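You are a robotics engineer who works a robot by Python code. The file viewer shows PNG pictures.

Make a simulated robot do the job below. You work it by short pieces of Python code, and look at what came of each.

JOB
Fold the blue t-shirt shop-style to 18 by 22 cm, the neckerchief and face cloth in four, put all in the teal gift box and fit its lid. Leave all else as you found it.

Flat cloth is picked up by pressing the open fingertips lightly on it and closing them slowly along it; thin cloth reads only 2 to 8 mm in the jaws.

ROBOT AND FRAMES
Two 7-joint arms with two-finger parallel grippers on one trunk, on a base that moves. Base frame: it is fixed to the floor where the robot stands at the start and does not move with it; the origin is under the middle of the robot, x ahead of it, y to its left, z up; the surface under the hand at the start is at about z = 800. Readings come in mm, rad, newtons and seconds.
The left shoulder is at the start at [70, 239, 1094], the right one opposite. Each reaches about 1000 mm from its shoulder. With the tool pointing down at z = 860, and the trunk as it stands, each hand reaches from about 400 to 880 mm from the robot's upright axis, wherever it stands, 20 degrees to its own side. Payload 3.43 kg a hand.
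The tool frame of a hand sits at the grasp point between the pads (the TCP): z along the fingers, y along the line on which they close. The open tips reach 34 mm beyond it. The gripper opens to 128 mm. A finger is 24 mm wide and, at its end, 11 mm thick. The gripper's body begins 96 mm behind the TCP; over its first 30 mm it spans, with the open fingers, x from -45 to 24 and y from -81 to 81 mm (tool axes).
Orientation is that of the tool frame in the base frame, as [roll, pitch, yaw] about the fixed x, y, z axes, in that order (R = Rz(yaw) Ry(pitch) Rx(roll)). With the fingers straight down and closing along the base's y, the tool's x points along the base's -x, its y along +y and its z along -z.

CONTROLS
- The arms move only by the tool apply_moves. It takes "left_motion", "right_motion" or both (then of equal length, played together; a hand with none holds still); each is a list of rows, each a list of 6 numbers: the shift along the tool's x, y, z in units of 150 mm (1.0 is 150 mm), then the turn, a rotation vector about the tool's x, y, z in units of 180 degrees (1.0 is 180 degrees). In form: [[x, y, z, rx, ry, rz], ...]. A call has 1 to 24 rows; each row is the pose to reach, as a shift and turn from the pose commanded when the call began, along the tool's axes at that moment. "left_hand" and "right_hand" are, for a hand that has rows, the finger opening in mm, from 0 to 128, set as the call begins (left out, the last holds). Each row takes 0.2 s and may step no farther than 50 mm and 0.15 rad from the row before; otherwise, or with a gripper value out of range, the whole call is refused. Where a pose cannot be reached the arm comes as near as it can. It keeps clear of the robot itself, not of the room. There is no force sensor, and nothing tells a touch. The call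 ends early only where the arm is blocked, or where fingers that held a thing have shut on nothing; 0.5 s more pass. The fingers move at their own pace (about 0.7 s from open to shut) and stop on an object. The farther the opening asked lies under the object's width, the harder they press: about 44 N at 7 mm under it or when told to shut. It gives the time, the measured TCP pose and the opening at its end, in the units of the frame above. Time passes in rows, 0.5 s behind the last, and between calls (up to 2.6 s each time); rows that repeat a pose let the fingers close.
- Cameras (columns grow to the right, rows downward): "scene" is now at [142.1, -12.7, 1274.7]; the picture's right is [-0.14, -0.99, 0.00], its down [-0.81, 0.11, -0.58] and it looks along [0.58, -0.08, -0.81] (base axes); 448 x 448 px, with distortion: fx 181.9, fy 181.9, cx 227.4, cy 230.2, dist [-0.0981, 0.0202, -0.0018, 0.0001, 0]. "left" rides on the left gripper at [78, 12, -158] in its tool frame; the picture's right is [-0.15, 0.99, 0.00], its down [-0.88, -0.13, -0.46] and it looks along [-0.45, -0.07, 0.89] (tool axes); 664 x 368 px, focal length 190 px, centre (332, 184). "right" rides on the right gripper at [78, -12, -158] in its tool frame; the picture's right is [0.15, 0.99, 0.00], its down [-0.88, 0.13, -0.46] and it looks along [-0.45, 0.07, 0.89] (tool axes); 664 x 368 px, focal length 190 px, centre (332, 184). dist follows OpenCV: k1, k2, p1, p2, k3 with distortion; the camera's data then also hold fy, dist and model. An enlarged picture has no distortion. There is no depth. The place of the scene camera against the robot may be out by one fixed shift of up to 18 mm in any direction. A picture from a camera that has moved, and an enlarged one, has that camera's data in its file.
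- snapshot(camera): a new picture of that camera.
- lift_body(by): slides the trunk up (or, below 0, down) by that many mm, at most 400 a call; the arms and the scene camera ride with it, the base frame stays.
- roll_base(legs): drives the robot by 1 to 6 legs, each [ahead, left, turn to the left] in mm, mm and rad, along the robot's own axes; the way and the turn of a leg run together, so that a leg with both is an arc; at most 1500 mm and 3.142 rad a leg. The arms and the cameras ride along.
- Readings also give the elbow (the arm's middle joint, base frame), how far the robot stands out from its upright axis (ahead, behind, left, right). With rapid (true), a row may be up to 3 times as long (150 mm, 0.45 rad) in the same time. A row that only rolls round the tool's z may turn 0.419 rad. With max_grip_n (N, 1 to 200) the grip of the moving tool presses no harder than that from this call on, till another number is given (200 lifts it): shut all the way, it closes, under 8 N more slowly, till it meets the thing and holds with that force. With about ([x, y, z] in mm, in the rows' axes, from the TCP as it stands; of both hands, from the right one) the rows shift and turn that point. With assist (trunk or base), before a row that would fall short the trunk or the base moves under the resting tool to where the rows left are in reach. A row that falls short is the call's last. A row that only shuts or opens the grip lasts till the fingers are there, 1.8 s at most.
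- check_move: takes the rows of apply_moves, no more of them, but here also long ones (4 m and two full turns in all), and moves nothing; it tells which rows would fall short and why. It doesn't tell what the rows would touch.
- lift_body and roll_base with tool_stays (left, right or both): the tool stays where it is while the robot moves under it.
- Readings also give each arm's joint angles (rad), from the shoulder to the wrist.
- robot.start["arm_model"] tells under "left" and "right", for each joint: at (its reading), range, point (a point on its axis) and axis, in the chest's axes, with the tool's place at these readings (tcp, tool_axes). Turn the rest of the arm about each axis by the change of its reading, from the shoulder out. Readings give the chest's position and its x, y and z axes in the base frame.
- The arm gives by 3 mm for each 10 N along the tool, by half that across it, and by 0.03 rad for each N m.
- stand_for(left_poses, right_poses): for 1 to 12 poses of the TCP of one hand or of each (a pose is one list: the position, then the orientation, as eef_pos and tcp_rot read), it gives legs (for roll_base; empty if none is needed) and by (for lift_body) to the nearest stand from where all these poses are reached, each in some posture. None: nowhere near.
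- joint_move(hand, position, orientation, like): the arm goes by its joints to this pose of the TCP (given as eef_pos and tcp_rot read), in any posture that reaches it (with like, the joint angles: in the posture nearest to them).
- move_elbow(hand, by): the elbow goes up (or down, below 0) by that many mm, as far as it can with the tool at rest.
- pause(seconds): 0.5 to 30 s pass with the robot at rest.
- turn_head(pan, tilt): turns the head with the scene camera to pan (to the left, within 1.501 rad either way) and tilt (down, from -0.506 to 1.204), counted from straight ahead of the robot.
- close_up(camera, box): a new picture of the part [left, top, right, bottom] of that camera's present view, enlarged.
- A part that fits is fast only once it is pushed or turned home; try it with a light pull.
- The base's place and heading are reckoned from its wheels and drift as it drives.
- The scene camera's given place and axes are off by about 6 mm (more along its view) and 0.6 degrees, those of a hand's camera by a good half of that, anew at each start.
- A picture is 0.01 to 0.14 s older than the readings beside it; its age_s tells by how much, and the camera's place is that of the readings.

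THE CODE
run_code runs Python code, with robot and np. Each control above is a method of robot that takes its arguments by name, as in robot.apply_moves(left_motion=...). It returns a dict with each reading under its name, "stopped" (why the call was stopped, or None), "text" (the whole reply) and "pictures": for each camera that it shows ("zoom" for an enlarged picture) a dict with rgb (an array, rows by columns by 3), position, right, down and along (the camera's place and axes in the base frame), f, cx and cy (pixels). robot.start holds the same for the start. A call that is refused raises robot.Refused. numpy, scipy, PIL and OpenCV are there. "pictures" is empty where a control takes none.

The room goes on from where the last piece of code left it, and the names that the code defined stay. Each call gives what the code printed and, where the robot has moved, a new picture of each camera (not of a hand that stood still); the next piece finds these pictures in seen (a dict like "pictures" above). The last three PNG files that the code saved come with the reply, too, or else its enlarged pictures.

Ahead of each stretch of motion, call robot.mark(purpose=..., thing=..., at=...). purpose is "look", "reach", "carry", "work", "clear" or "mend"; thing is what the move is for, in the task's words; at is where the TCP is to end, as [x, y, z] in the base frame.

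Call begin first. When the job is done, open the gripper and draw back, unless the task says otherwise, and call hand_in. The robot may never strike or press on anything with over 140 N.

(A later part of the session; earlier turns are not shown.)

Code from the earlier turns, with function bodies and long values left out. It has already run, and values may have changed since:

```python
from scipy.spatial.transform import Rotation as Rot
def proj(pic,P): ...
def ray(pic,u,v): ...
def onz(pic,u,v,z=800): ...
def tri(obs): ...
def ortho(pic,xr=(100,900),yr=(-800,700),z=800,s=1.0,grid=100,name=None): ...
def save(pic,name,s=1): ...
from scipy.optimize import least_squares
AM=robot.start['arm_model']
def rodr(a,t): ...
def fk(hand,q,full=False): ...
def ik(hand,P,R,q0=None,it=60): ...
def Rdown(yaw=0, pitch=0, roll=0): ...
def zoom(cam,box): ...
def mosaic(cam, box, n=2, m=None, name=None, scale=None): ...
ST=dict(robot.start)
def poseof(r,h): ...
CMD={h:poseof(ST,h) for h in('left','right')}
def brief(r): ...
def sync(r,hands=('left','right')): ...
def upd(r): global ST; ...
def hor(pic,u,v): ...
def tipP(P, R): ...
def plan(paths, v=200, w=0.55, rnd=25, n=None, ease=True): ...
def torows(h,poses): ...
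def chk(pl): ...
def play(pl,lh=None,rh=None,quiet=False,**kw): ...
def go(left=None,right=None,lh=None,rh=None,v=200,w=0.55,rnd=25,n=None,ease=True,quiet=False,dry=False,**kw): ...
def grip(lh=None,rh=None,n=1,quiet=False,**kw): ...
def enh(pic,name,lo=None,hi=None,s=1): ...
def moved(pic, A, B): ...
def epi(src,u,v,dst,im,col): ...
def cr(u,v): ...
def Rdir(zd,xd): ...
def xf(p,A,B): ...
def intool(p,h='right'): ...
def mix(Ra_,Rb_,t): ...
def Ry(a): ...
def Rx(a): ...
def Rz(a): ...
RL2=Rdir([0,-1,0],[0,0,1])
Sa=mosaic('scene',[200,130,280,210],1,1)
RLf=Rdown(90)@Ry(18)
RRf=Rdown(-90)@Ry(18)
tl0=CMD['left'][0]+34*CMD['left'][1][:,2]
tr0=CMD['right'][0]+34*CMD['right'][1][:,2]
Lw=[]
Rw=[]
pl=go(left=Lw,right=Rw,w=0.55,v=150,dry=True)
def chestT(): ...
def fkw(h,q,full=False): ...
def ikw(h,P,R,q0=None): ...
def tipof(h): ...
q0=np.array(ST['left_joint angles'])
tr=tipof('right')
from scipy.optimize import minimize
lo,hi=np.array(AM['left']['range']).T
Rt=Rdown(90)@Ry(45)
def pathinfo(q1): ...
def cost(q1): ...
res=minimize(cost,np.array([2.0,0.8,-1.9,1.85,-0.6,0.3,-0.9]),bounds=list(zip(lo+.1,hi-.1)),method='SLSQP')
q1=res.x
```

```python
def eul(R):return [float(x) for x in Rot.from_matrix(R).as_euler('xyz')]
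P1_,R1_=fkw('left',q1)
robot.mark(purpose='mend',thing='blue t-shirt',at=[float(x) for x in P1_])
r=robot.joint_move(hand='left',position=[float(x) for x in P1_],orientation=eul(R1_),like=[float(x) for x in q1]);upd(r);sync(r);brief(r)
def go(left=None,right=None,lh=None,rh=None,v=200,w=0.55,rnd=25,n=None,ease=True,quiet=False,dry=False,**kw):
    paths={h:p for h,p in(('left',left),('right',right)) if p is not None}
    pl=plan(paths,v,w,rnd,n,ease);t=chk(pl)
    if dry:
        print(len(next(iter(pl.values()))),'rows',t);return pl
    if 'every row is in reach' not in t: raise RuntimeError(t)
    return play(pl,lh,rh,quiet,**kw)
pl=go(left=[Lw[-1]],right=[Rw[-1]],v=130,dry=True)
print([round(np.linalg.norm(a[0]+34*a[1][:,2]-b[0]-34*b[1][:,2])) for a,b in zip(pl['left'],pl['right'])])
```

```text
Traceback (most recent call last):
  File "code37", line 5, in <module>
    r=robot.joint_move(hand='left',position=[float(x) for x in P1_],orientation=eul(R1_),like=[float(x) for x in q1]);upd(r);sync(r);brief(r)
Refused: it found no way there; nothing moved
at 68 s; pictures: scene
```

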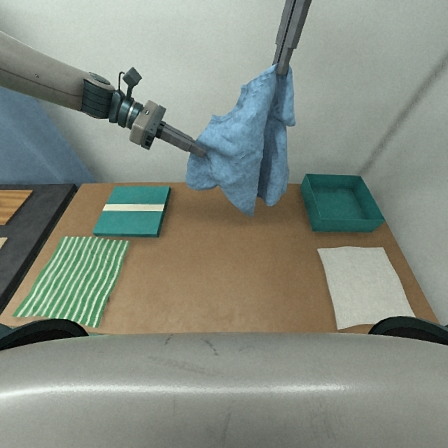

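```python
def go(left=None,right=None,lh=None,rh=None,v=200,w=0.55,rnd=25,n=None,ease=True,quiet=False,dry=False,**kw):
    paths={h:p for h,p in(('left',left),('right',right)) if p is not None}
    pl=plan(paths,v,w,rnd,n,ease);t=chk(pl)
    if dry:
        print(len(next(iter(pl.values()))),'rows',t);return pl
    if 'every row is in reach' not in t: raise RuntimeError(t)
    return play(pl,lh,rh,quiet,**kw)
def withwrist(tip,w3,qs):
    def f(x):
        P,R=fkw('left',np.r_[x,w3]);return np.r_[(P+34*R[:,2]-tip),(x-qs)*20]
    x=least_squares(f,qs).x;return np.r_[x,w3]
tl_now=tipof('left');cands=[]
for j6a,j5a in[(0.15,-2.7),(0.25,-2.6),(0.1,-2.2),(0.3,-2.8)]:
  for qs in (q0[:4],np.array([2.0,0.8,-2.1,1.9])):
    ws=[];
    for tip,w3 in [(tl_now+[10,5,20],[j5a,j6a,-1.55-j5a]),(tl_now+[10,15,40],[-1.6,0.4,0.05]),(tl_now+[10,30,60],[-0.8,0.8,-0.75])]:
        q=withwrist(tip,w3,qs);P,R=fkw('left',q);ws.append((P,R))
    ws.append(Lw[-1])
    rw=[CMD['right']]*3+[Rw[-1]]
    print(j6a,qs[2],[w_[1][:,2].round(2).tolist() for w_ in ws[:3]])
    pl=go(left=ws,right=rw,v=130,w=0.6,rnd=10,dry=True);cands.append(pl)
```

```text
0.15 -2.56 [[0.45, -0.68, -0.57], [0.44, -0.51, -0.73], [0.17, -0.39, -0.9]]
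18 rows every row is in reach
0.15 -2.1 [[0.45, -0.82, -0.36], [0.41, -0.72, -0.56], [0.11, -0.68, -0.72]]
18 rows left hand would fall short: row 8, 9, 10, 11, 12, 13, 14, 15, 16, 17, 18 (row 8: joint 3 at its end (1 is at the shoulder); short by 11.0 mm and 0.105 rad; another posture of the arm reaches the last pose; with assist the robot looks for a place from which the rows are in reach)
0.25 -2.56 [[0.49, -0.64, -0.59], [0.44, -0.51, -0.73], [0.17, -0.39, -0.9]]
18 rows every row is in reach
0.25 -2.1 [[0.48, -0.78, -0.4], [0.41, -0.72, -0.56], [0.11, -0.68, -0.72]]
18 rows left hand would fall short: row 8, 9, 10, 11, 12, 13, 14, 15, 16, 17, 18 (row 8: joint 3, 5 at its end (1 is at the shoulder); short by 11.0 mm and 0.122 rad; another posture of the arm reaches the last pose; with assist the robot looks for a place from which the rows are in reach)
0.1 -2.56 [[0.42, -0.69, -0.6], [0.44, -0.51, -0.73], [0.17, -0.39, -0.9]]
18 rows left hand would fall short: row 5, 6, 7, 8, 9, 10, 11, 12, 13, 14, 15, 16, 17, 18 (row 5: joint 3, 5 at its end (1 is at the shoulder); short by 9.0 mm and 0.105 rad; another posture of the arm reaches the last pose; with assist the robot looks for a place from which the rows are in reach)
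0.1 -2.1 [[0.41, -0.83, -0.38], [0.41, -0.72, -0.56], [0.11, -0.68, -0.72]]
18 rows left hand would fall short: row 7, 8, 9, 10, 11, 12, 13, 14, 15, 16, 17, 18 (row 7: joint 3 at its end (1 is at the shoulder); short by 4.0 mm and 0.035 rad; another posture of the arm reaches the last pose; with assist the robot looks for a place from which the rows are in reach)
0.3 -2.56 [[0.52, -0.64, -0.56], [0.44, -0.51, -0.73], [0.17, -0.39, -0.9]]
19 rows every row is in reach
0.3 -2.1 [[0.52, -0.77, -0.38], [0.41, -0.72, -0.56], [0.11, -0.68, -0.72]]
19 rows left hand would fall short: row 8, 9, 10, 11, 12, 13, 14, 15, 16, 17, 18, 19 (row 8: joint 3 at its end (1 is at the shoulder); short by 4.0 mm and 0.035 rad; another posture of the arm reaches the last pose; with assist the robot looks for a place from which the rows are in reach)
at 70 s; pictures: scene
```

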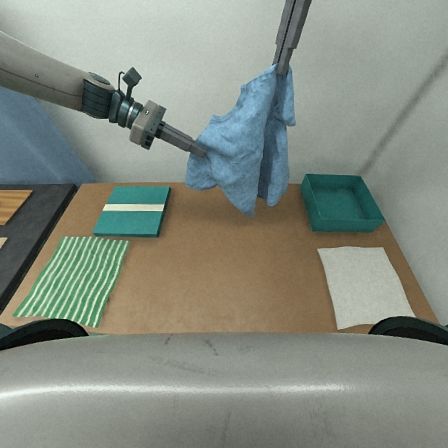

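```python
pl=cands[2]
print([round(np.linalg.norm(a[0]+34*a[1][:,2]-b[0]-34*b[1][:,2])) for a,b in zip(pl['left'],pl['right'])])
robot.mark(purpose='work',thing='blue t-shirt',at=[float(x) for x in Lw[-1][0]])
r=play(pl)
Sa=mosaic('scene',[160,60,340,250],2,2,scale=850);enh(Sa,'a.png')
```

```text
[242, 239, 237, 235, 232, 230, 228, 227, 228, 228, 228, 228, 229, 232, 237, 242, 247, 250]
t=75.8 stop=None base=[-17.4, -215.2, 0.003] chest=[-15.6, -217.3, 1293.8]
 left: [ 559.4 -124.4 1333.1] w=2.6 err=[-0.6  0.1  0.8] [ 0. -0. -0.] elbow=[326.0, 199.0, 1571.0] q=[2.398, 0.487, -2.11, 1.635, -0.668, 1.232, -0.709]
 right: [ 559.7 -395.2 1332.4] w=2.2 err=[-0.3  0.3  0.1] [ 0.01 -0.   -0.01] elbow=[297.0, -691.0, 1555.0] q=[2.435, 0.642, -2.175, 1.66, -0.691, 1.292, -0.813]
at 76 s; pictures: scene, right, left, a.png
```

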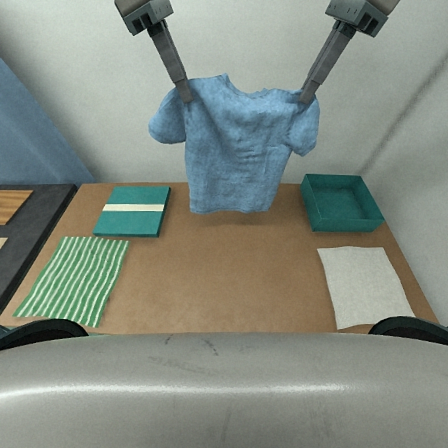

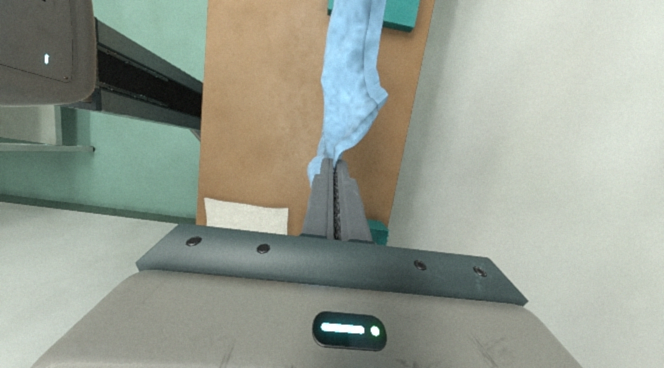

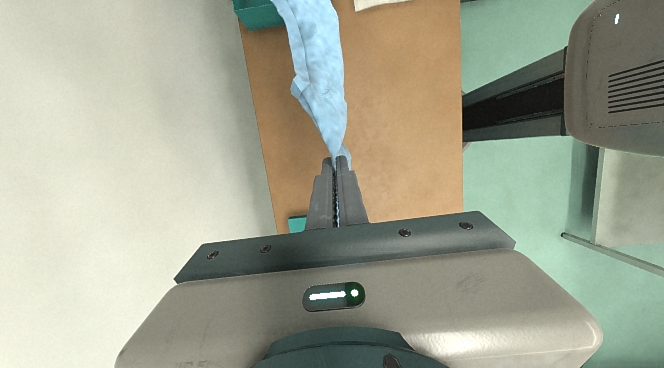

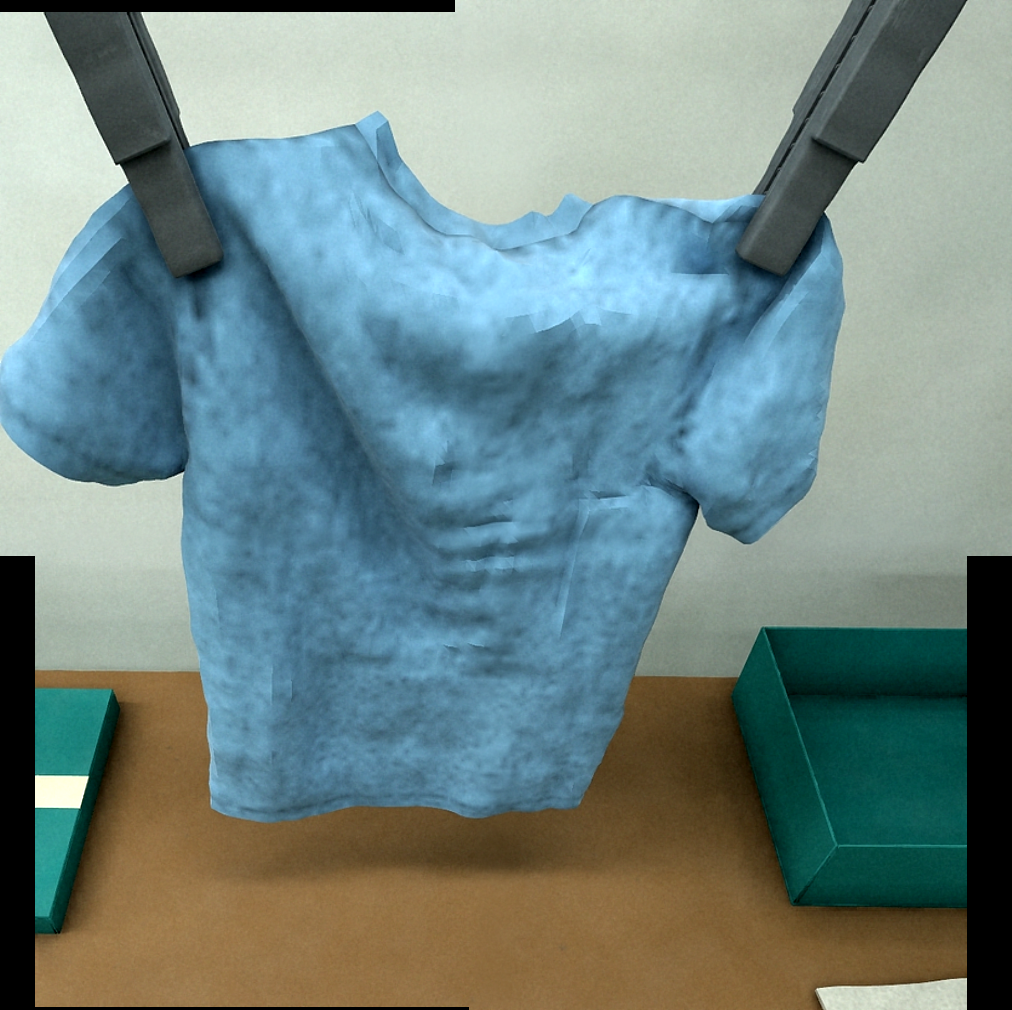

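```python
def onx(pic,u,v,x):
    o,d=ray(pic,u,v);return o+d*(x-o[0])/d[0]
for nm,u,v in[('hemL',210,808),('hemR',581,803),('neckL',378,112),('armpitL',186,470),('armpitR',698,503),('cuffL',0,385),('tipL',198,270),('tipR',760,265)]:print(nm,onx(Sa,u,v,560))
Ra=mosaic('right',[310,0,400,125],1,2,scale=1100);enh(Ra,'a.png')
La=mosaic('left',[260,0,355,125],1,2,scale=1100);enh(La,'b.png')
Sb=mosaic('scene',[215,68,285,108],1,1);enh(Sb,'c.png',s=1.6)
```

```text
hemL [560.   -69.98 916.67]
hemR [ 560.   -376.23  923.66]
neckL [ 560.   -213.24 1354.68]
armpitL [ 560.   -108.14 1207.83]
armpitR [ 560.   -390.65 1188.82]
cuffL [ 560.    -24.4  1251.67]
tipL [ 560.   -132.09 1300.94]
tipR [ 560.   -383.12 1302.93]
at 76 s; pictures: a.png, b.png, c.png
```

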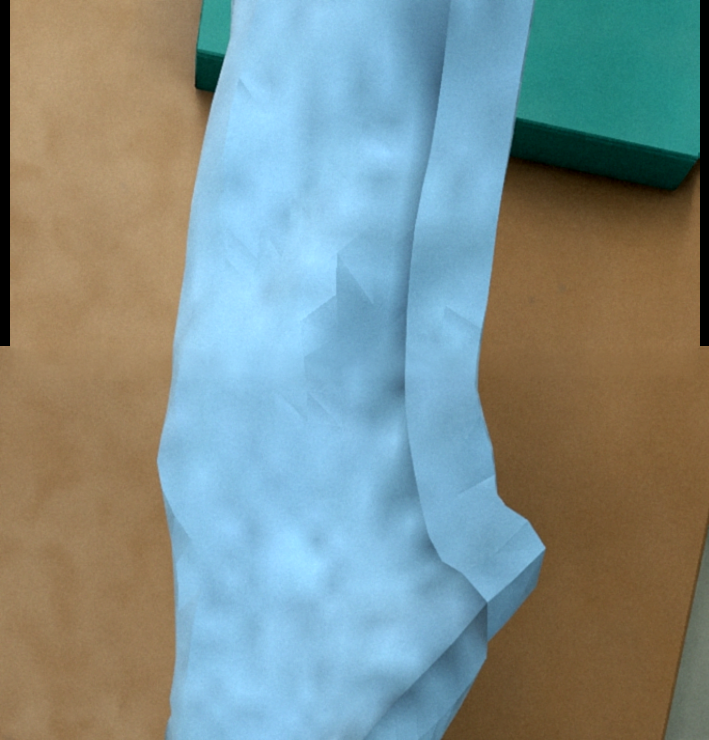

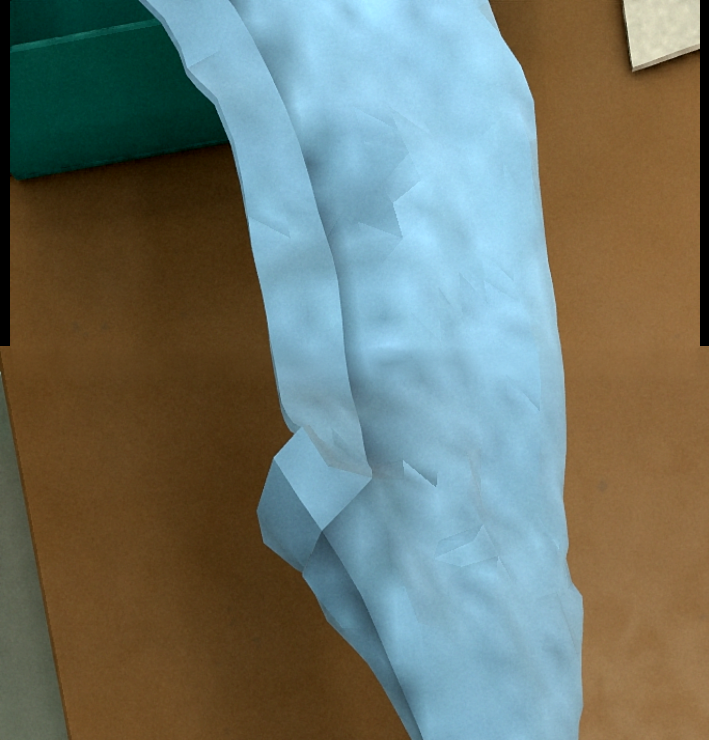

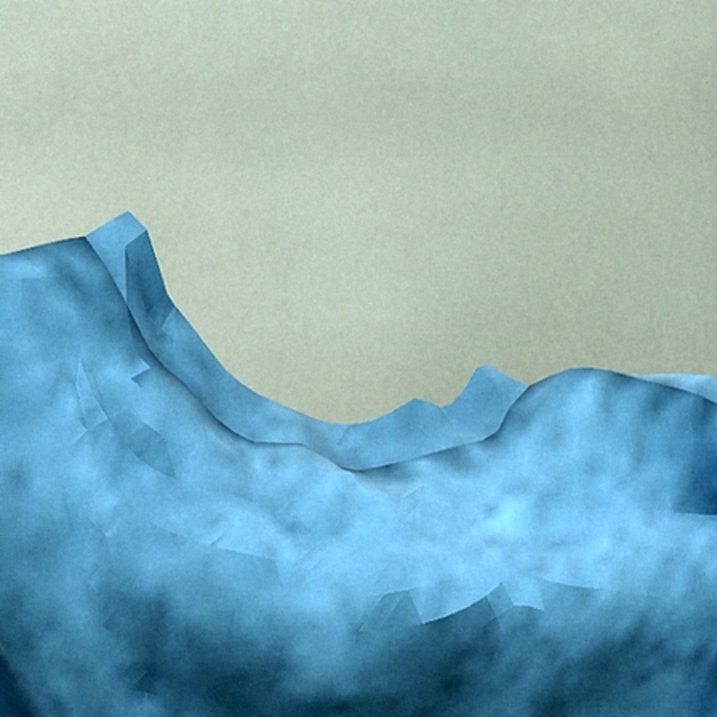

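```python
def both(x,z,tilt,lean=18,yc=-250,half=127,dx=0,dz=0):
    Rl=Ry(tilt)@Rdown(90)@Ry(lean);Rr_=Ry(tilt)@Rdown(-90)@Ry(lean)
    return (tipP([x-dx/2,yc+half,z-dz/2],Rl),Rl),(tipP([x+dx/2,yc-half,z+dz/2],Rr_),Rr_)
print(both(300,1200,25)[0][1][:,2])
ws=[both(310,1215,25,dz=14),both(350,1160,25,dz=14),both(660,862,15,dx=10,dz=4),both(722,814,12,lean=14,dx=14)]
pl=go(left=[w_[0] for w_ in ws],right=[w_[1] for w_ in ws],v=130,rnd=20,dry=True)
```

```text
[-0.4  -0.31 -0.86]
34 rows every row is in reach
at 76 s; pictures: scene
```

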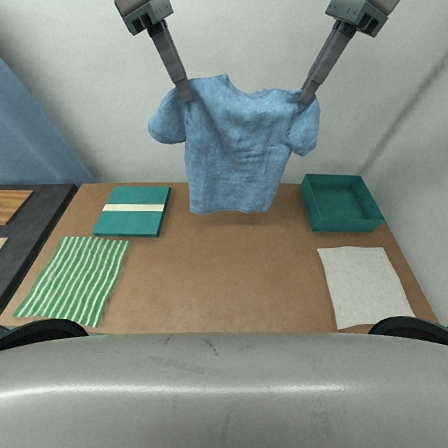

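```python
robot.mark(purpose='carry',thing='blue t-shirt',at=[722,-250,846])
r=go(left=[ws[0][0]],right=[ws[0][1]],v=140)
save(robot.snapshot(camera='scene')['pictures']['scene'],'a.png')
r=go(left=[w_[0] for w_ in ws[1:]],right=[w_[1] for w_ in ws[1:]],v=130,rnd=20)
Sa=mosaic('scene',[150,170,330,310],2,2,scale=800);enh(Sa,'b.png')
```

```text
t=79.3 stop=None base=[-17.4, -215.2, 0.003] chest=[-16.7, -217.5, 1294.1]
 left: [ 322.8 -111.4 1236.9] w=2.6 err=[-0.9  1.1 -0.4] [ 0.01 -0.    0.  ] elbow=[297.0, 259.0, 1553.0] q=[2.424, 0.648, -2.164, 2.251, -0.475, 1.056, -0.454]
 right: [ 323.2 -385.7 1250.7] w=2.2 err=[-0.5  1.8 -0.6] [ 0.01 -0.   -0.01] elbow=[259.0, -754.0, 1522.0] q=[2.457, 0.831, -2.176, 2.251, -0.513, 1.216, -0.483]
t=85.8 stop=None base=[-17.5, -215.2, 0.003] chest=[-13.6, -217.2, 1294.1]
 left: [ 722.6 -113.5  847.7] w=2.6 err=[0.7 1.3 1.4] [ 0. -0.  0.] elbow=[469.0, 44.0, 1208.0] q=[1.407, 0.115, -2.108, 0.588, -0.86, 1.232, -1.239]
 right: [ 740.3 -382.5  846.2] w=2.2 err=[ 4.4  2.7 -0.1] [ 0.01  0.   -0.01] elbow=[465.0, -480.0, 1187.0] q=[1.351, 0.124, -2.044, 0.363, -0.878, 1.347, -1.412]
at 86 s; pictures: scene, right, left, a.png, b.png
```

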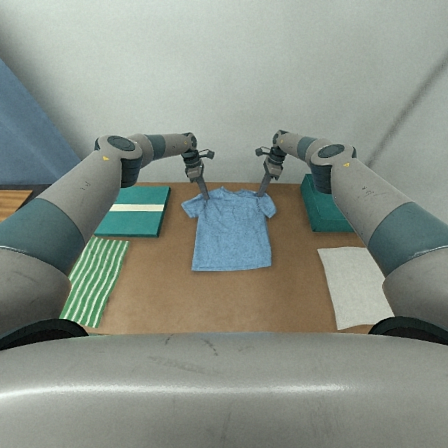

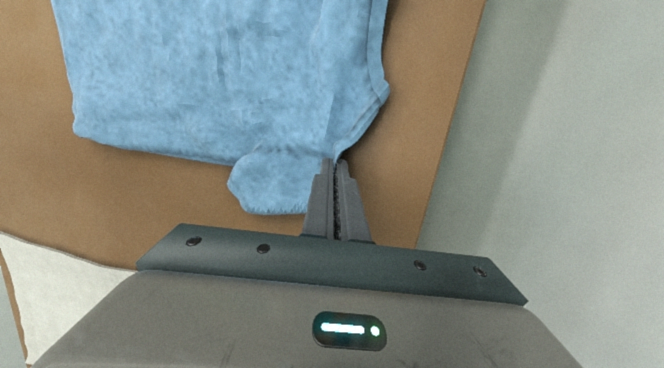

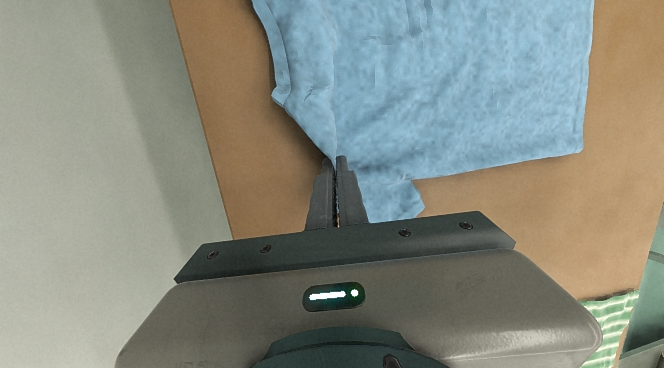

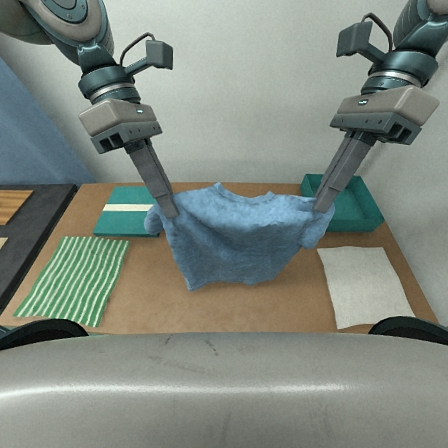

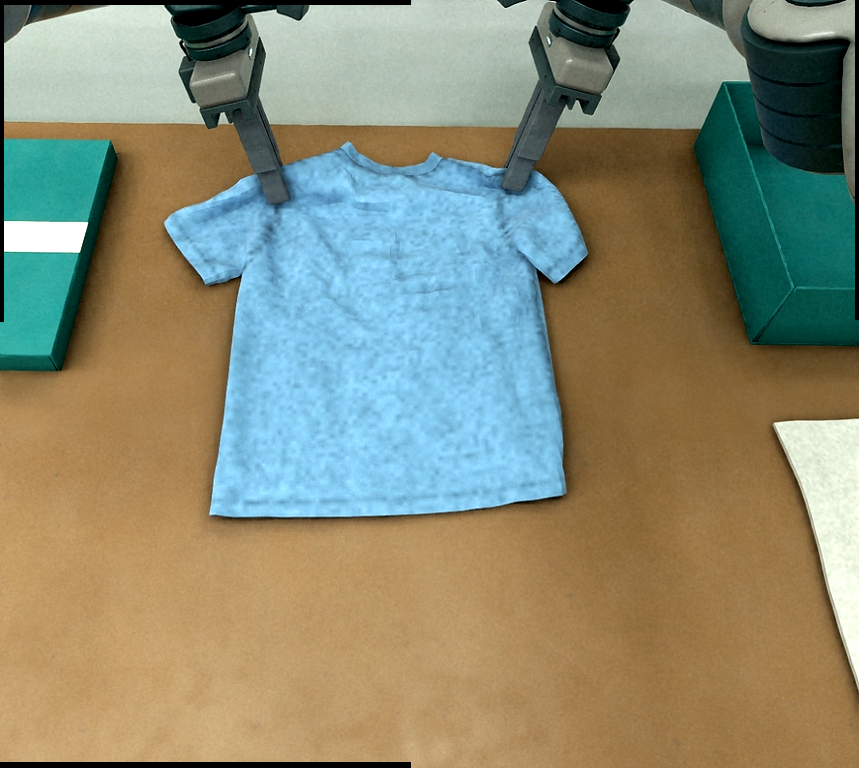

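```python
ortho(Sa,xr=(280,860),yr=(-560,60),z=805,s=1.6,grid=50,name='a.png');
```

```text
at 86 s; pictures: a.png
```

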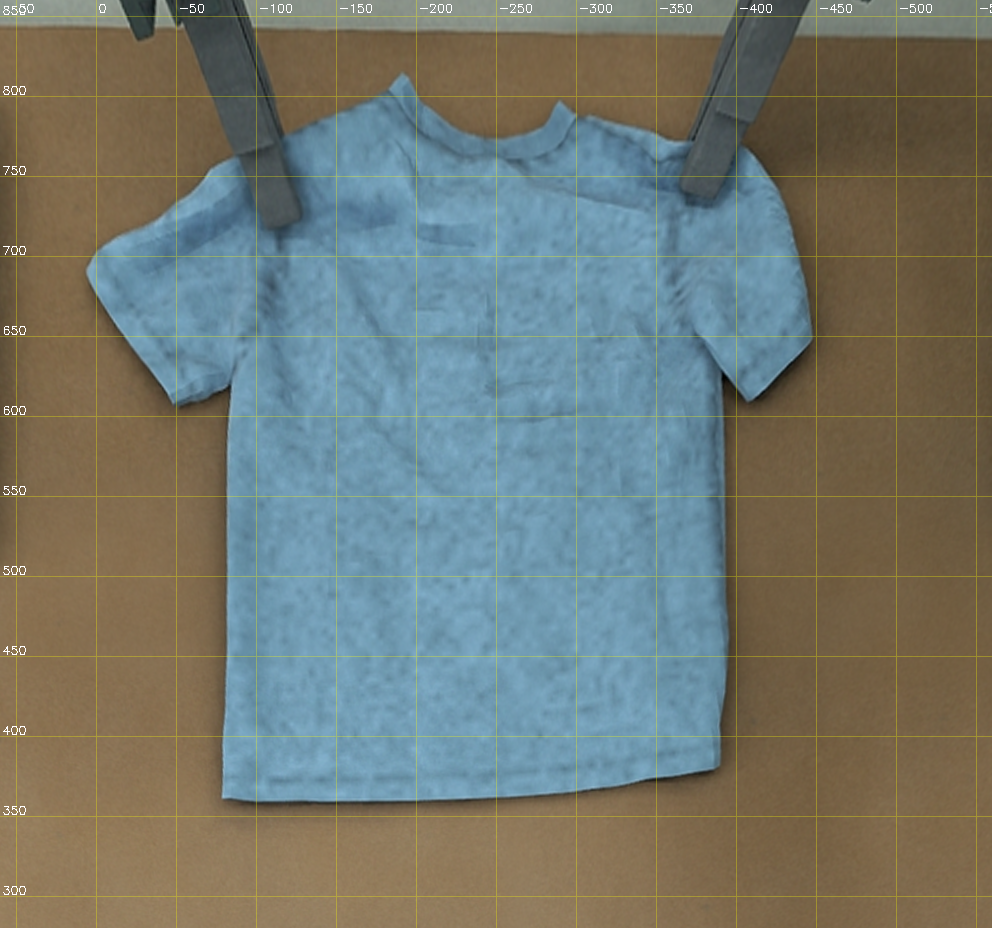

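```python
def T(x,y,z,R):return (tipP([x,y,z],R),R)
robot.mark(purpose='clear',thing='blue t-shirt',at=[725,-250,880])
r=grip(lh=38,rh=38,quiet=True)
robot.mark(purpose='reach',thing='blue t-shirt',at=[682,-10,880])
D0=Rdown(0)
Lw=[(CMD['left'][0]+[0,0,55],CMD['left'][1]),T(695,-50,885,mix(CMD['left'][1],D0,0.6)),T(682,-10,848,D0)]
Rw=[(CMD['right'][0]+[0,0,55],CMD['right'][1]),T(510,-220,900,mix(CMD['right'][1],D0,0.65)),T(372,-90,848,D0)]
r=go(left=Lw,right=Rw,v=200,w=0.6,rnd=25)
La=mosaic('left',[230,40,440,200],2,2,scale=700)
Ra=mosaic('right',[230,40,440,200],2,2,scale=700)
ortho(La,xr=(580,760),yr=(-130,70),z=803,s=3.5,grid=20,name='a.png')
ortho(Ra,xr=(290,450),yr=(-190,10),z=803,s=3.5,grid=20,name='b.png');
```

```text
t=92.0 stop=None base=[-17.5, -215.2, 0.003] chest=[-14.8, -215.4, 1294.2]
 left: [682.8  -8.8 883.4] w=37.4 err=[0.8 1.2 1.4] [-0. -0.  0.] elbow=[451.0, 173.0, 1296.0] q=[1.623, 0.419, -2.197, 1.297, -1.339, 1.002, -2.346]
 right: [375.1 -86.7 882.4] w=38.5 err=[3.1 3.3 0.4] [ 0.   -0.   -0.01] elbow=[466.0, -352.0, 1310.0] q=[1.651, -0.182, -2.147, 1.852, -1.674, 0.981, -1.091]
at 92 s; pictures: scene, right, left, a.png, b.png
```

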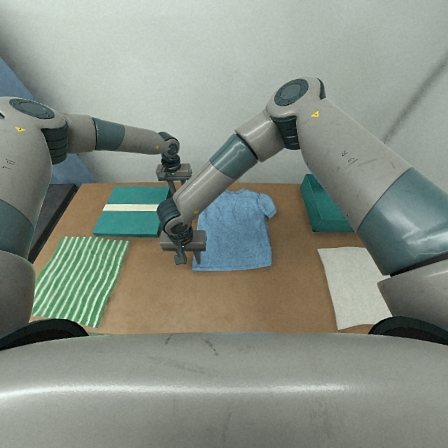

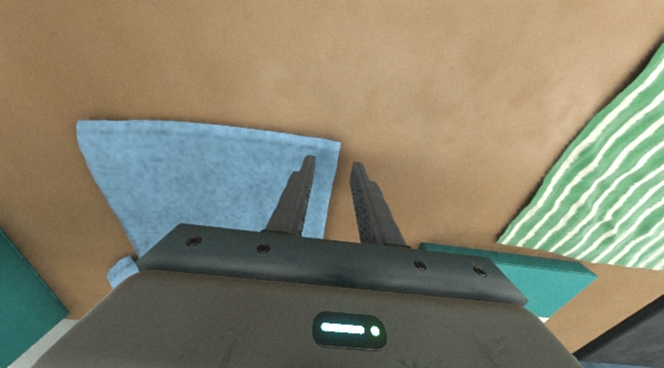

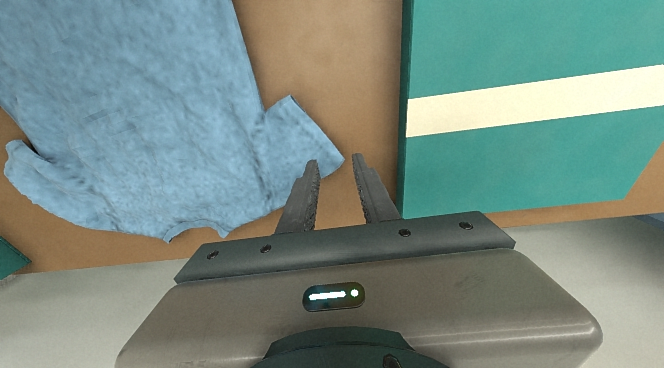

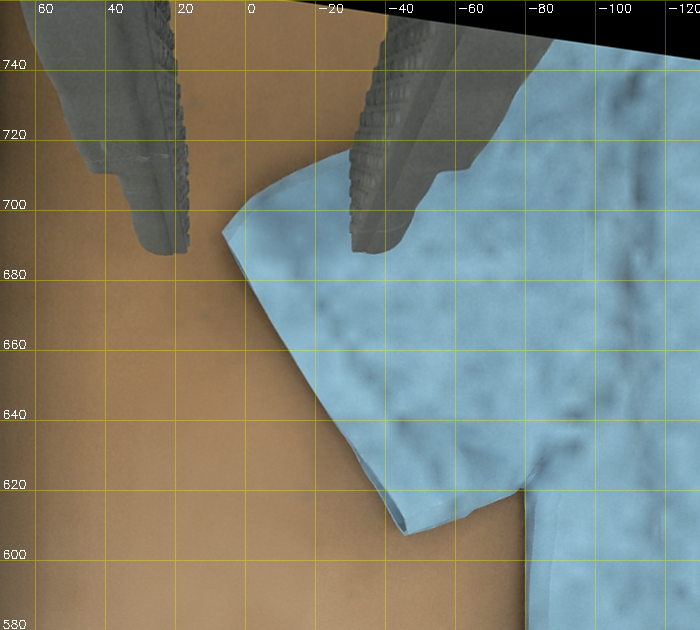

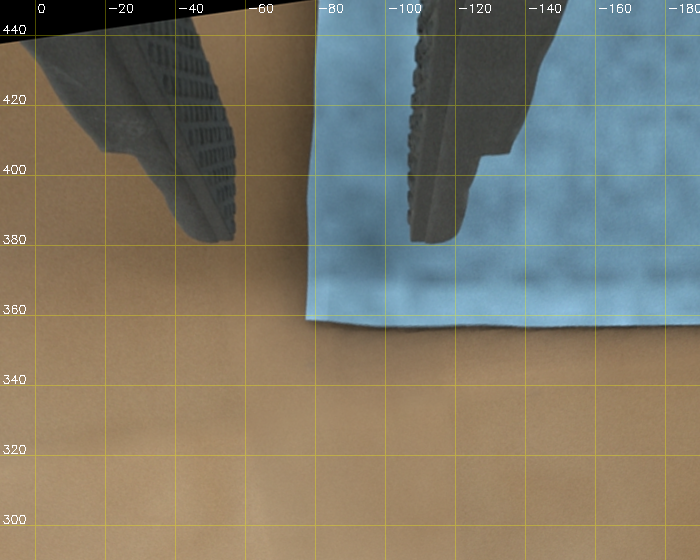

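```python
sync(ST)
robot.mark(purpose='reach',thing='blue t-shirt',at=[691,-6,834])
r=go(left=[T(691,-6,800,D0)],right=[T(374,-85,800,D0)],v=60)
La=mosaic('left',[280,115,390,200],1,1,name='a.png')
Ra=mosaic('right',[280,115,390,200],1,1,name='b.png')
```

```text
t=93.6 stop=None base=[-17.5, -215.2, 0.003] chest=[-16.0, -215.9, 1293.7]
 left: [691.   -6.5 836.6] w=37.7 err=[ 0.  -0.5  2.6] [ 0. -0.  0.] elbow=[455.0, 157.0, 1259.0] q=[1.531, 0.379, -2.192, 1.175, -1.342, 0.972, -2.403]
 right: [373.8 -85.4 836.5] w=38.5 err=[-0.2 -0.4  2.5] [0. 0. 0.] elbow=[466.0, -359.0, 1250.0] q=[1.508, -0.164, -2.142, 1.784, -1.777, 1.04, -1.121]
at 94 s; pictures: scene, right, left, a.png, b.png
```

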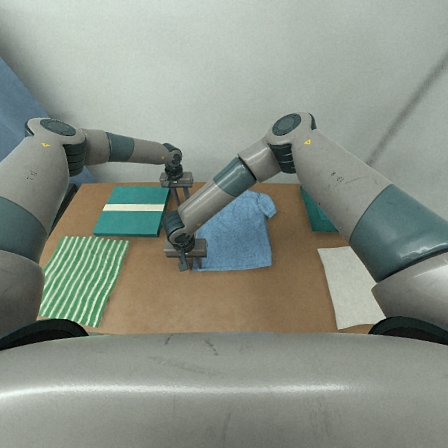

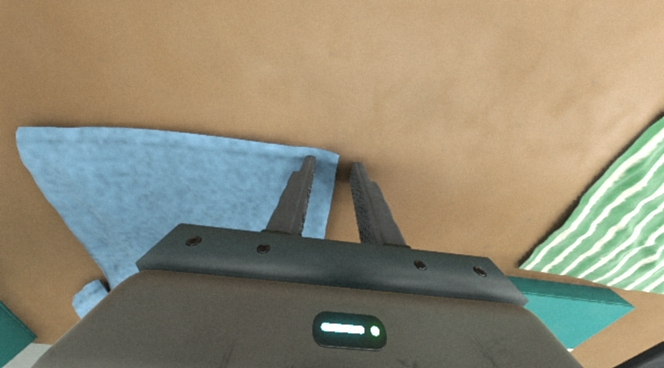

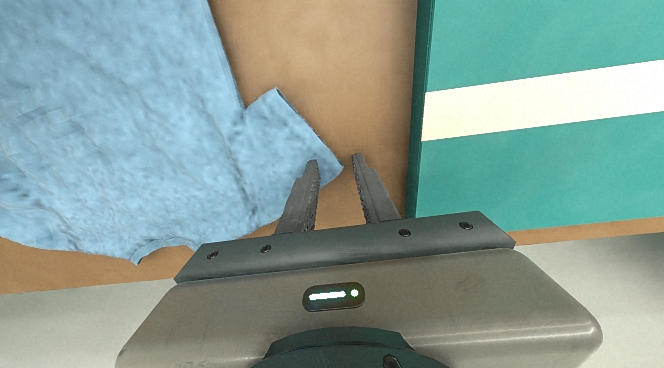

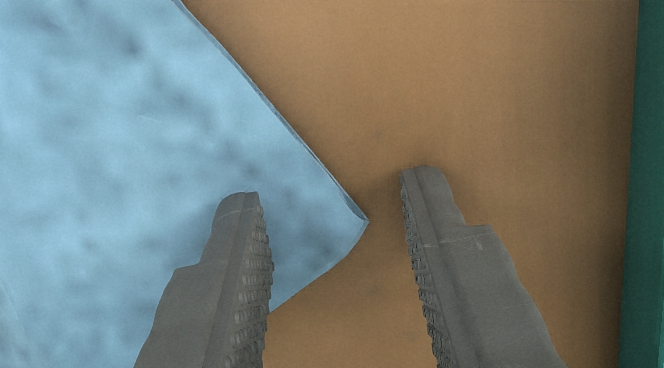

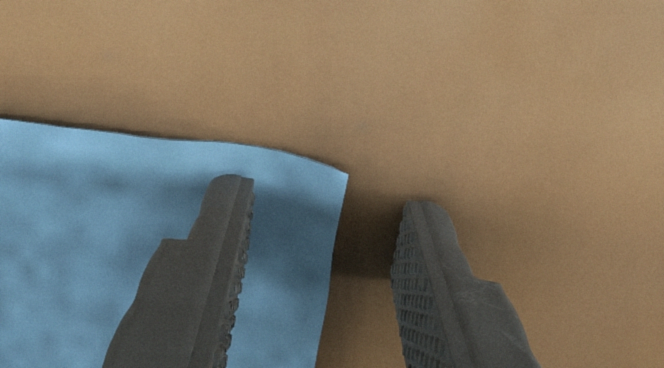

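```python
def pinch(sh,n=3,extra=2,g=6):
    # sh: {hand: shift of the hand while the jaws close}
    pl={h:[(CMD[h][0]+np.array(s,float)*min(1,(i+1)/n),CMD[h][1]) for i in range(n+extra)] for h,s in sh.items()}
    return play(pl,lh=0 if 'left' in sh else None,rh=0 if 'right' in sh else None,max_grip_n=g)
robot.mark(purpose='work',thing='blue t-shirt',at=[691,-21,835])
r=pinch({'left':[0,-15,0.7],'right':[0,-15,0.7]})
La=mosaic('left',[280,115,390,200],1,1,name='a.png')
Ra=mosaic('right',[280,115,390,200],1,1,name='b.png')
```

```text
t=95.4 stop=None base=[-17.4, -215.2, 0.003] chest=[-15.7, -215.9, 1293.6]
 left: [691.2 -21.5 836.6] w=12.6 err=[ 0.2 -0.5  1.9] [-0. -0. -0.] elbow=[458.0, 149.0, 1258.0] q=[1.529, 0.36, -2.185, 1.175, -1.347, 0.974, -2.384]
 right: [ 373.9 -100.6  836.4] w=11.5 err=[-0.1 -0.6  1.7] [0. 0. 0.] elbow=[469.0, -372.0, 1252.0] q=[1.513, -0.133, -2.149, 1.819, -1.794, 1.038, -1.114]
at 96 s; pictures: scene, right, left, a.png, b.png
```

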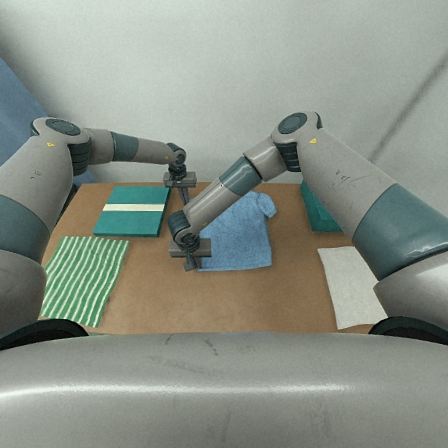

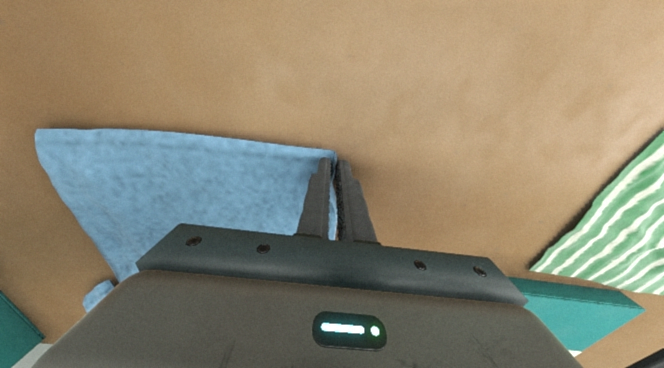

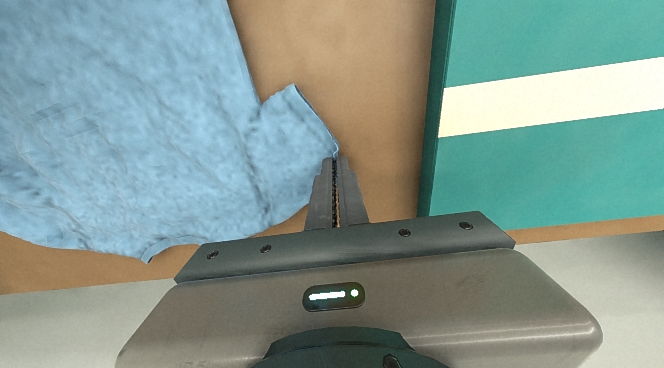

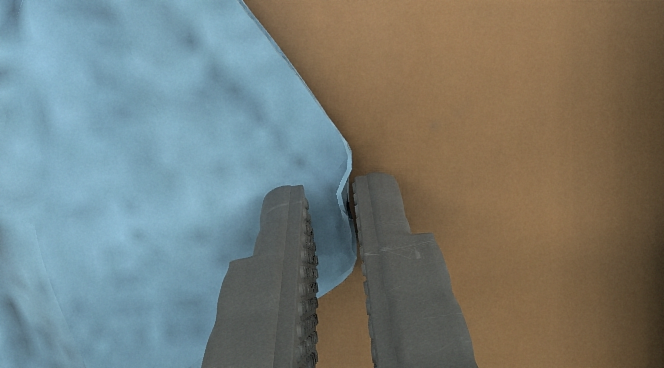

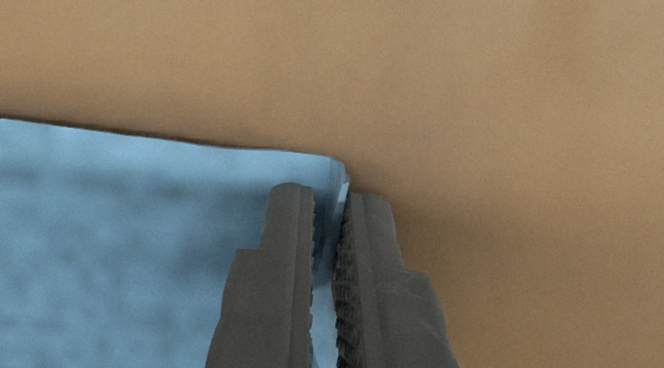

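```python
r=grip(lh=0,rh=0,max_grip_n=30)
La=mosaic('left',[280,115,390,200],1,1)
Ra=mosaic('right',[280,115,390,200],1,1)
save(np.hstack([La['rgb'][:,170:500],Ra['rgb'][:,170:500]]),'a.png')
def tipc(h):return CMD[h][0]+34*CMD[h][1][:,2]
def arc(h,end,H,Rend,K=8,t0=0.3):
    p0=tipc(h);R0=CMD[h][1];end=np.array(end,float);out=[]
    for i in range(1,K+1):
        t=i/K;th=np.pi*t;s=(1-np.cos(th))/2
        p=p0+(end-p0)*s;p[2]=p0[2]+(end[2]-p0[2])*t+H*np.sin(th)
        R=mix(R0,Rend,float(np.clip((t-t0)/(1-t0),0,1)))
        out.append((tipP(p,R),R))
    return out
for tl,pt in((25,15),(15,15),(15,0)):
    Lw=arc('left',[691,-262,814],92,Rx(tl)@Ry(-pt)@D0);Rw=arc('right',[374,-184,816],36,Rx(40)@D0)
    print(tl,pt,Lw[-1][1][:,2],Rw[-1][1][:,2])
    pl=go(left=Lw,right=Rw,v=110,rnd=8,dry=True)
```

```text
t=97.0 stop=None base=[-17.4, -215.2, 0.003] chest=[-15.5, -215.9, 1293.5]
 left: [691.3 -21.3 836.7] w=2.2 err=[ 0.3 -0.3  2. ] [-0.   -0.01 -0.  ] elbow=[458.0, 149.0, 1258.0] q=[1.529, 0.361, -2.185, 1.178, -1.349, 0.972, -2.381]
 right: [ 373.9 -100.1  836.5] w=2.6 err=[-0.1 -0.1  1.8] [-0.01 -0.    0.01] elbow=[468.0, -370.0, 1252.0] q=[1.513, -0.138, -2.15, 1.817, -1.792, 1.042, -1.114]
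25 15 [ 0.26  0.41 -0.88] [ 0.    0.64 -0.77]
18 rows every row is in reach
15 15 [ 0.26  0.25 -0.93] [ 0.    0.64 -0.77]
18 rows every row is in reach
15 0 [ 0.    0.26 -0.97] [ 0.    0.64 -0.77]
17 rows every row is in reach
at 97 s; pictures: scene, a.png
```

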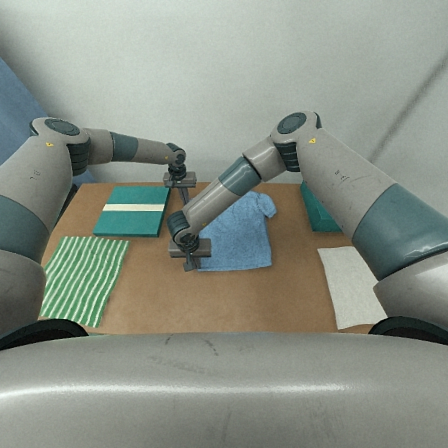

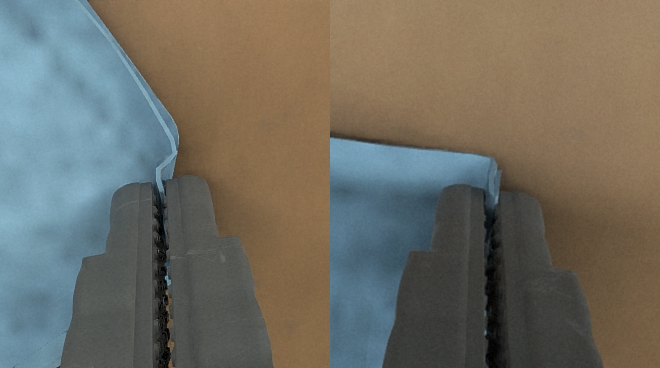

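```python
Lw=arc('left',[691,-262,814],92,Rx(20)@Ry(-6)@D0);Rw=arc('right',[374,-184,816],36,Rx(40)@D0)
robot.mark(purpose='work',thing='blue t-shirt',at=[float(x) for x in Lw[-1][0]])
r=go(left=Lw,right=Rw,v=110,rnd=8)
Sa=mosaic('scene',[170,175,300,290],2,2,scale=1000);enh(Sa,'a.png')
```

```text
t=101.9 stop=None base=[-17.5, -215.2, 0.003] chest=[-15.1, -218.7, 1294.1]
 left: [ 687.2 -274.1  844.2] w=2.2 err=[-0.2 -0.5 -1.6] [ 0. -0.  0.] elbow=[438.0, -132.0, 1199.0] q=[1.372, -0.304, -2.115, 0.604, -1.583, 1.36, -2.166]
 right: [ 373.8 -206.2  842.5] w=2.6 err=[-0.2 -0.3  0.5] [0.   0.   0.01] elbow=[405.0, -662.0, 1167.1] q=[1.269, 0.567, -2.077, 2.145, -2.447, 0.515, -1.197]
at 102 s; pictures: scene, right, left, a.png
```

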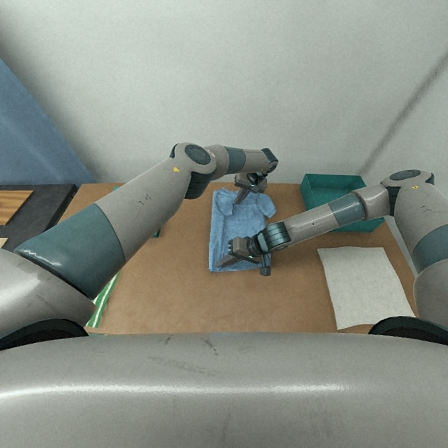

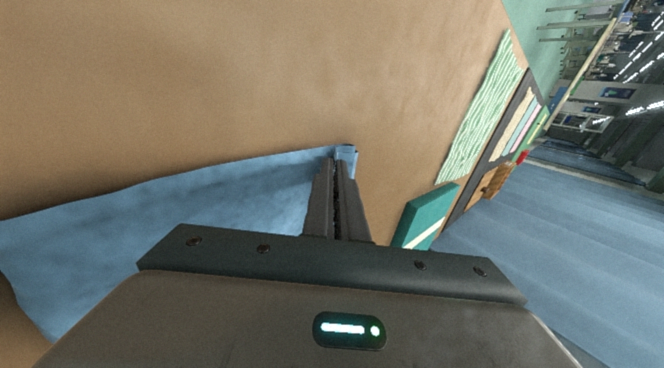

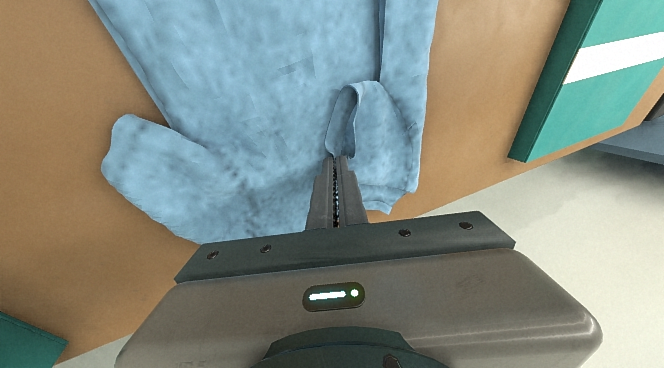

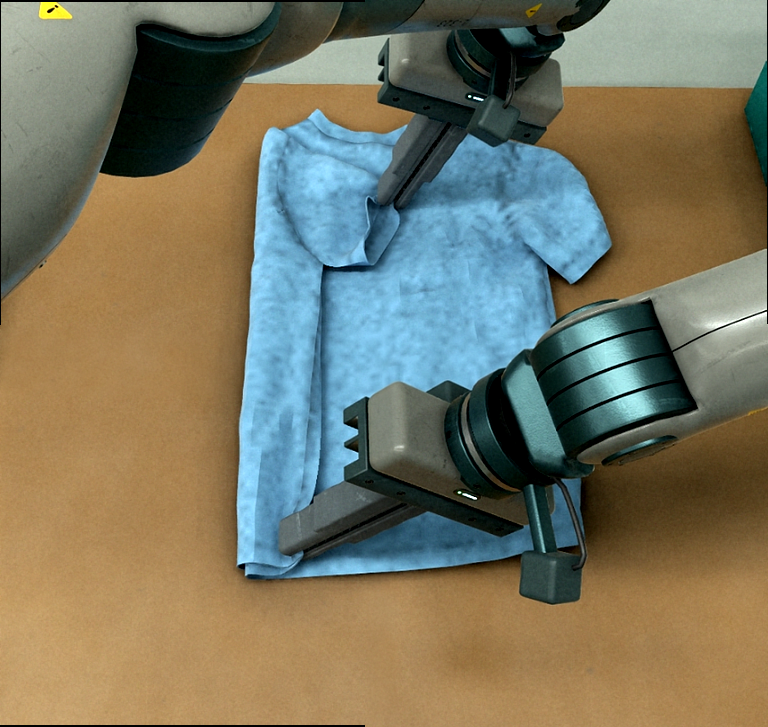

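```python
ortho(Sa,xr=(320,840),yr=(-480,-80),z=807,s=1.8,grid=20,name='a.png')
Ra=mosaic('right',[290,125,380,185],1,1,name='b.png')
```

```text
at 102 s; pictures: a.png, b.png
```

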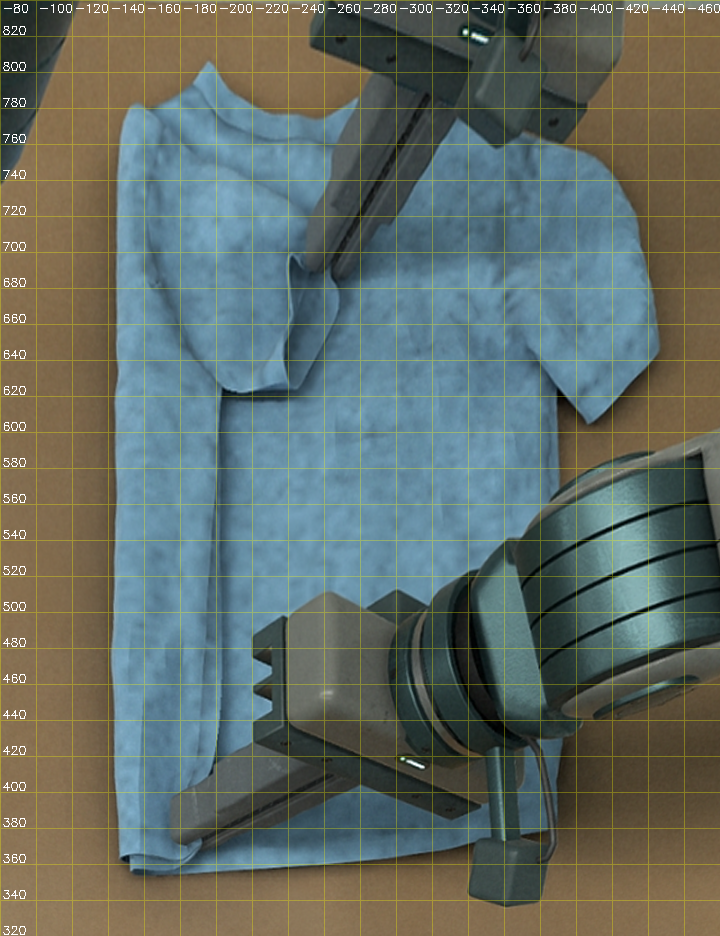

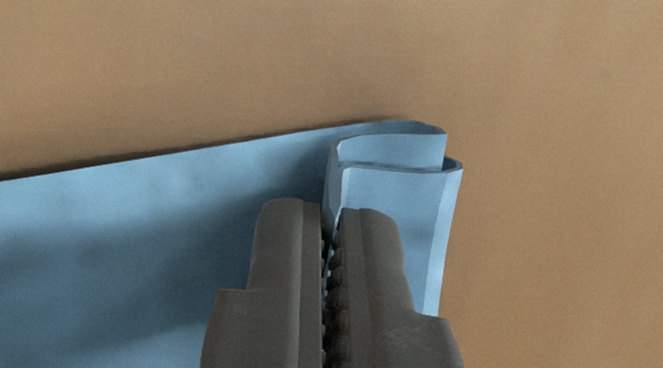

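```python
robot.mark(purpose='clear',thing='blue t-shirt',at=[687,-300,880])
def off(h,v):return (CMD[h][0]+CMD[h][1]@np.array(v,float),CMD[h][1])
r=play({'left':[off('left',[0,3,0]),off('left',[0,5,-1])],'right':[off('right',[0,4,0]),off('right',[0,7,-1])]},lh=20,rh=20,quiet=True,max_grip_n=200)
Lw=[(off('left',[0,-4,-30])[0]+[0,-15,0],CMD['left'][1]),T(640,-310,890,Rx(10)@D0),T(530,-335,890,D0),T(392,-380,850,D0)]
Rw=[(off('right',[0,-3,-30])[0]+[0,-8,0],CMD['right'][1]),T(385,-330,885,Rx(28)@D0),T(470,-500,900,Rx(12)@D0),T(650,-445,855,D0)]
pl=go(left=Lw,right=Rw,v=180,rnd=25,dry=True)
for a,b in zip(pl['left'],pl['right']):print(a[0].round(),b[0].round(),round(np.linalg.norm(a[0]-b[0])))
```

```text
17 rows every row is in reach
[ 685. -280.  859.] [ 374. -215.  856.] 318
[ 678. -297.  879.] [ 376. -243.  872.] 308
[ 667. -305.  893.] [ 378. -275.  886.] 291
[ 655. -310.  907.] [ 381. -307.  899.] 274
[ 641. -315.  918.] [ 387. -339.  910.] 256
[ 623. -319.  923.] [ 398. -370.  917.] 231
[ 603. -322.  924.] [ 414. -400.  921.] 205
[ 582. -326.  924.] [ 430. -431.  925.] 185
[ 561. -330.  924.] [ 446. -461.  928.] 175
[ 540. -334.  923.] [ 464. -488.  930.] 172
[ 517. -340.  920.] [ 488. -497.  928.] 160
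[ 493. -347.  913.] [ 519. -490.  921.] 146
[ 468. -355.  906.] [ 551. -479.  913.] 149
[ 444. -363.  899.] [ 583. -468.  906.] 174
[ 419. -371.  892.] [ 615. -457.  898.] 214
[ 401. -377.  886.] [ 639. -449.  892.] 249
[ 392. -380.  884.] [ 650. -445.  889.] 266
at 103 s; pictures: scene, right, left
```

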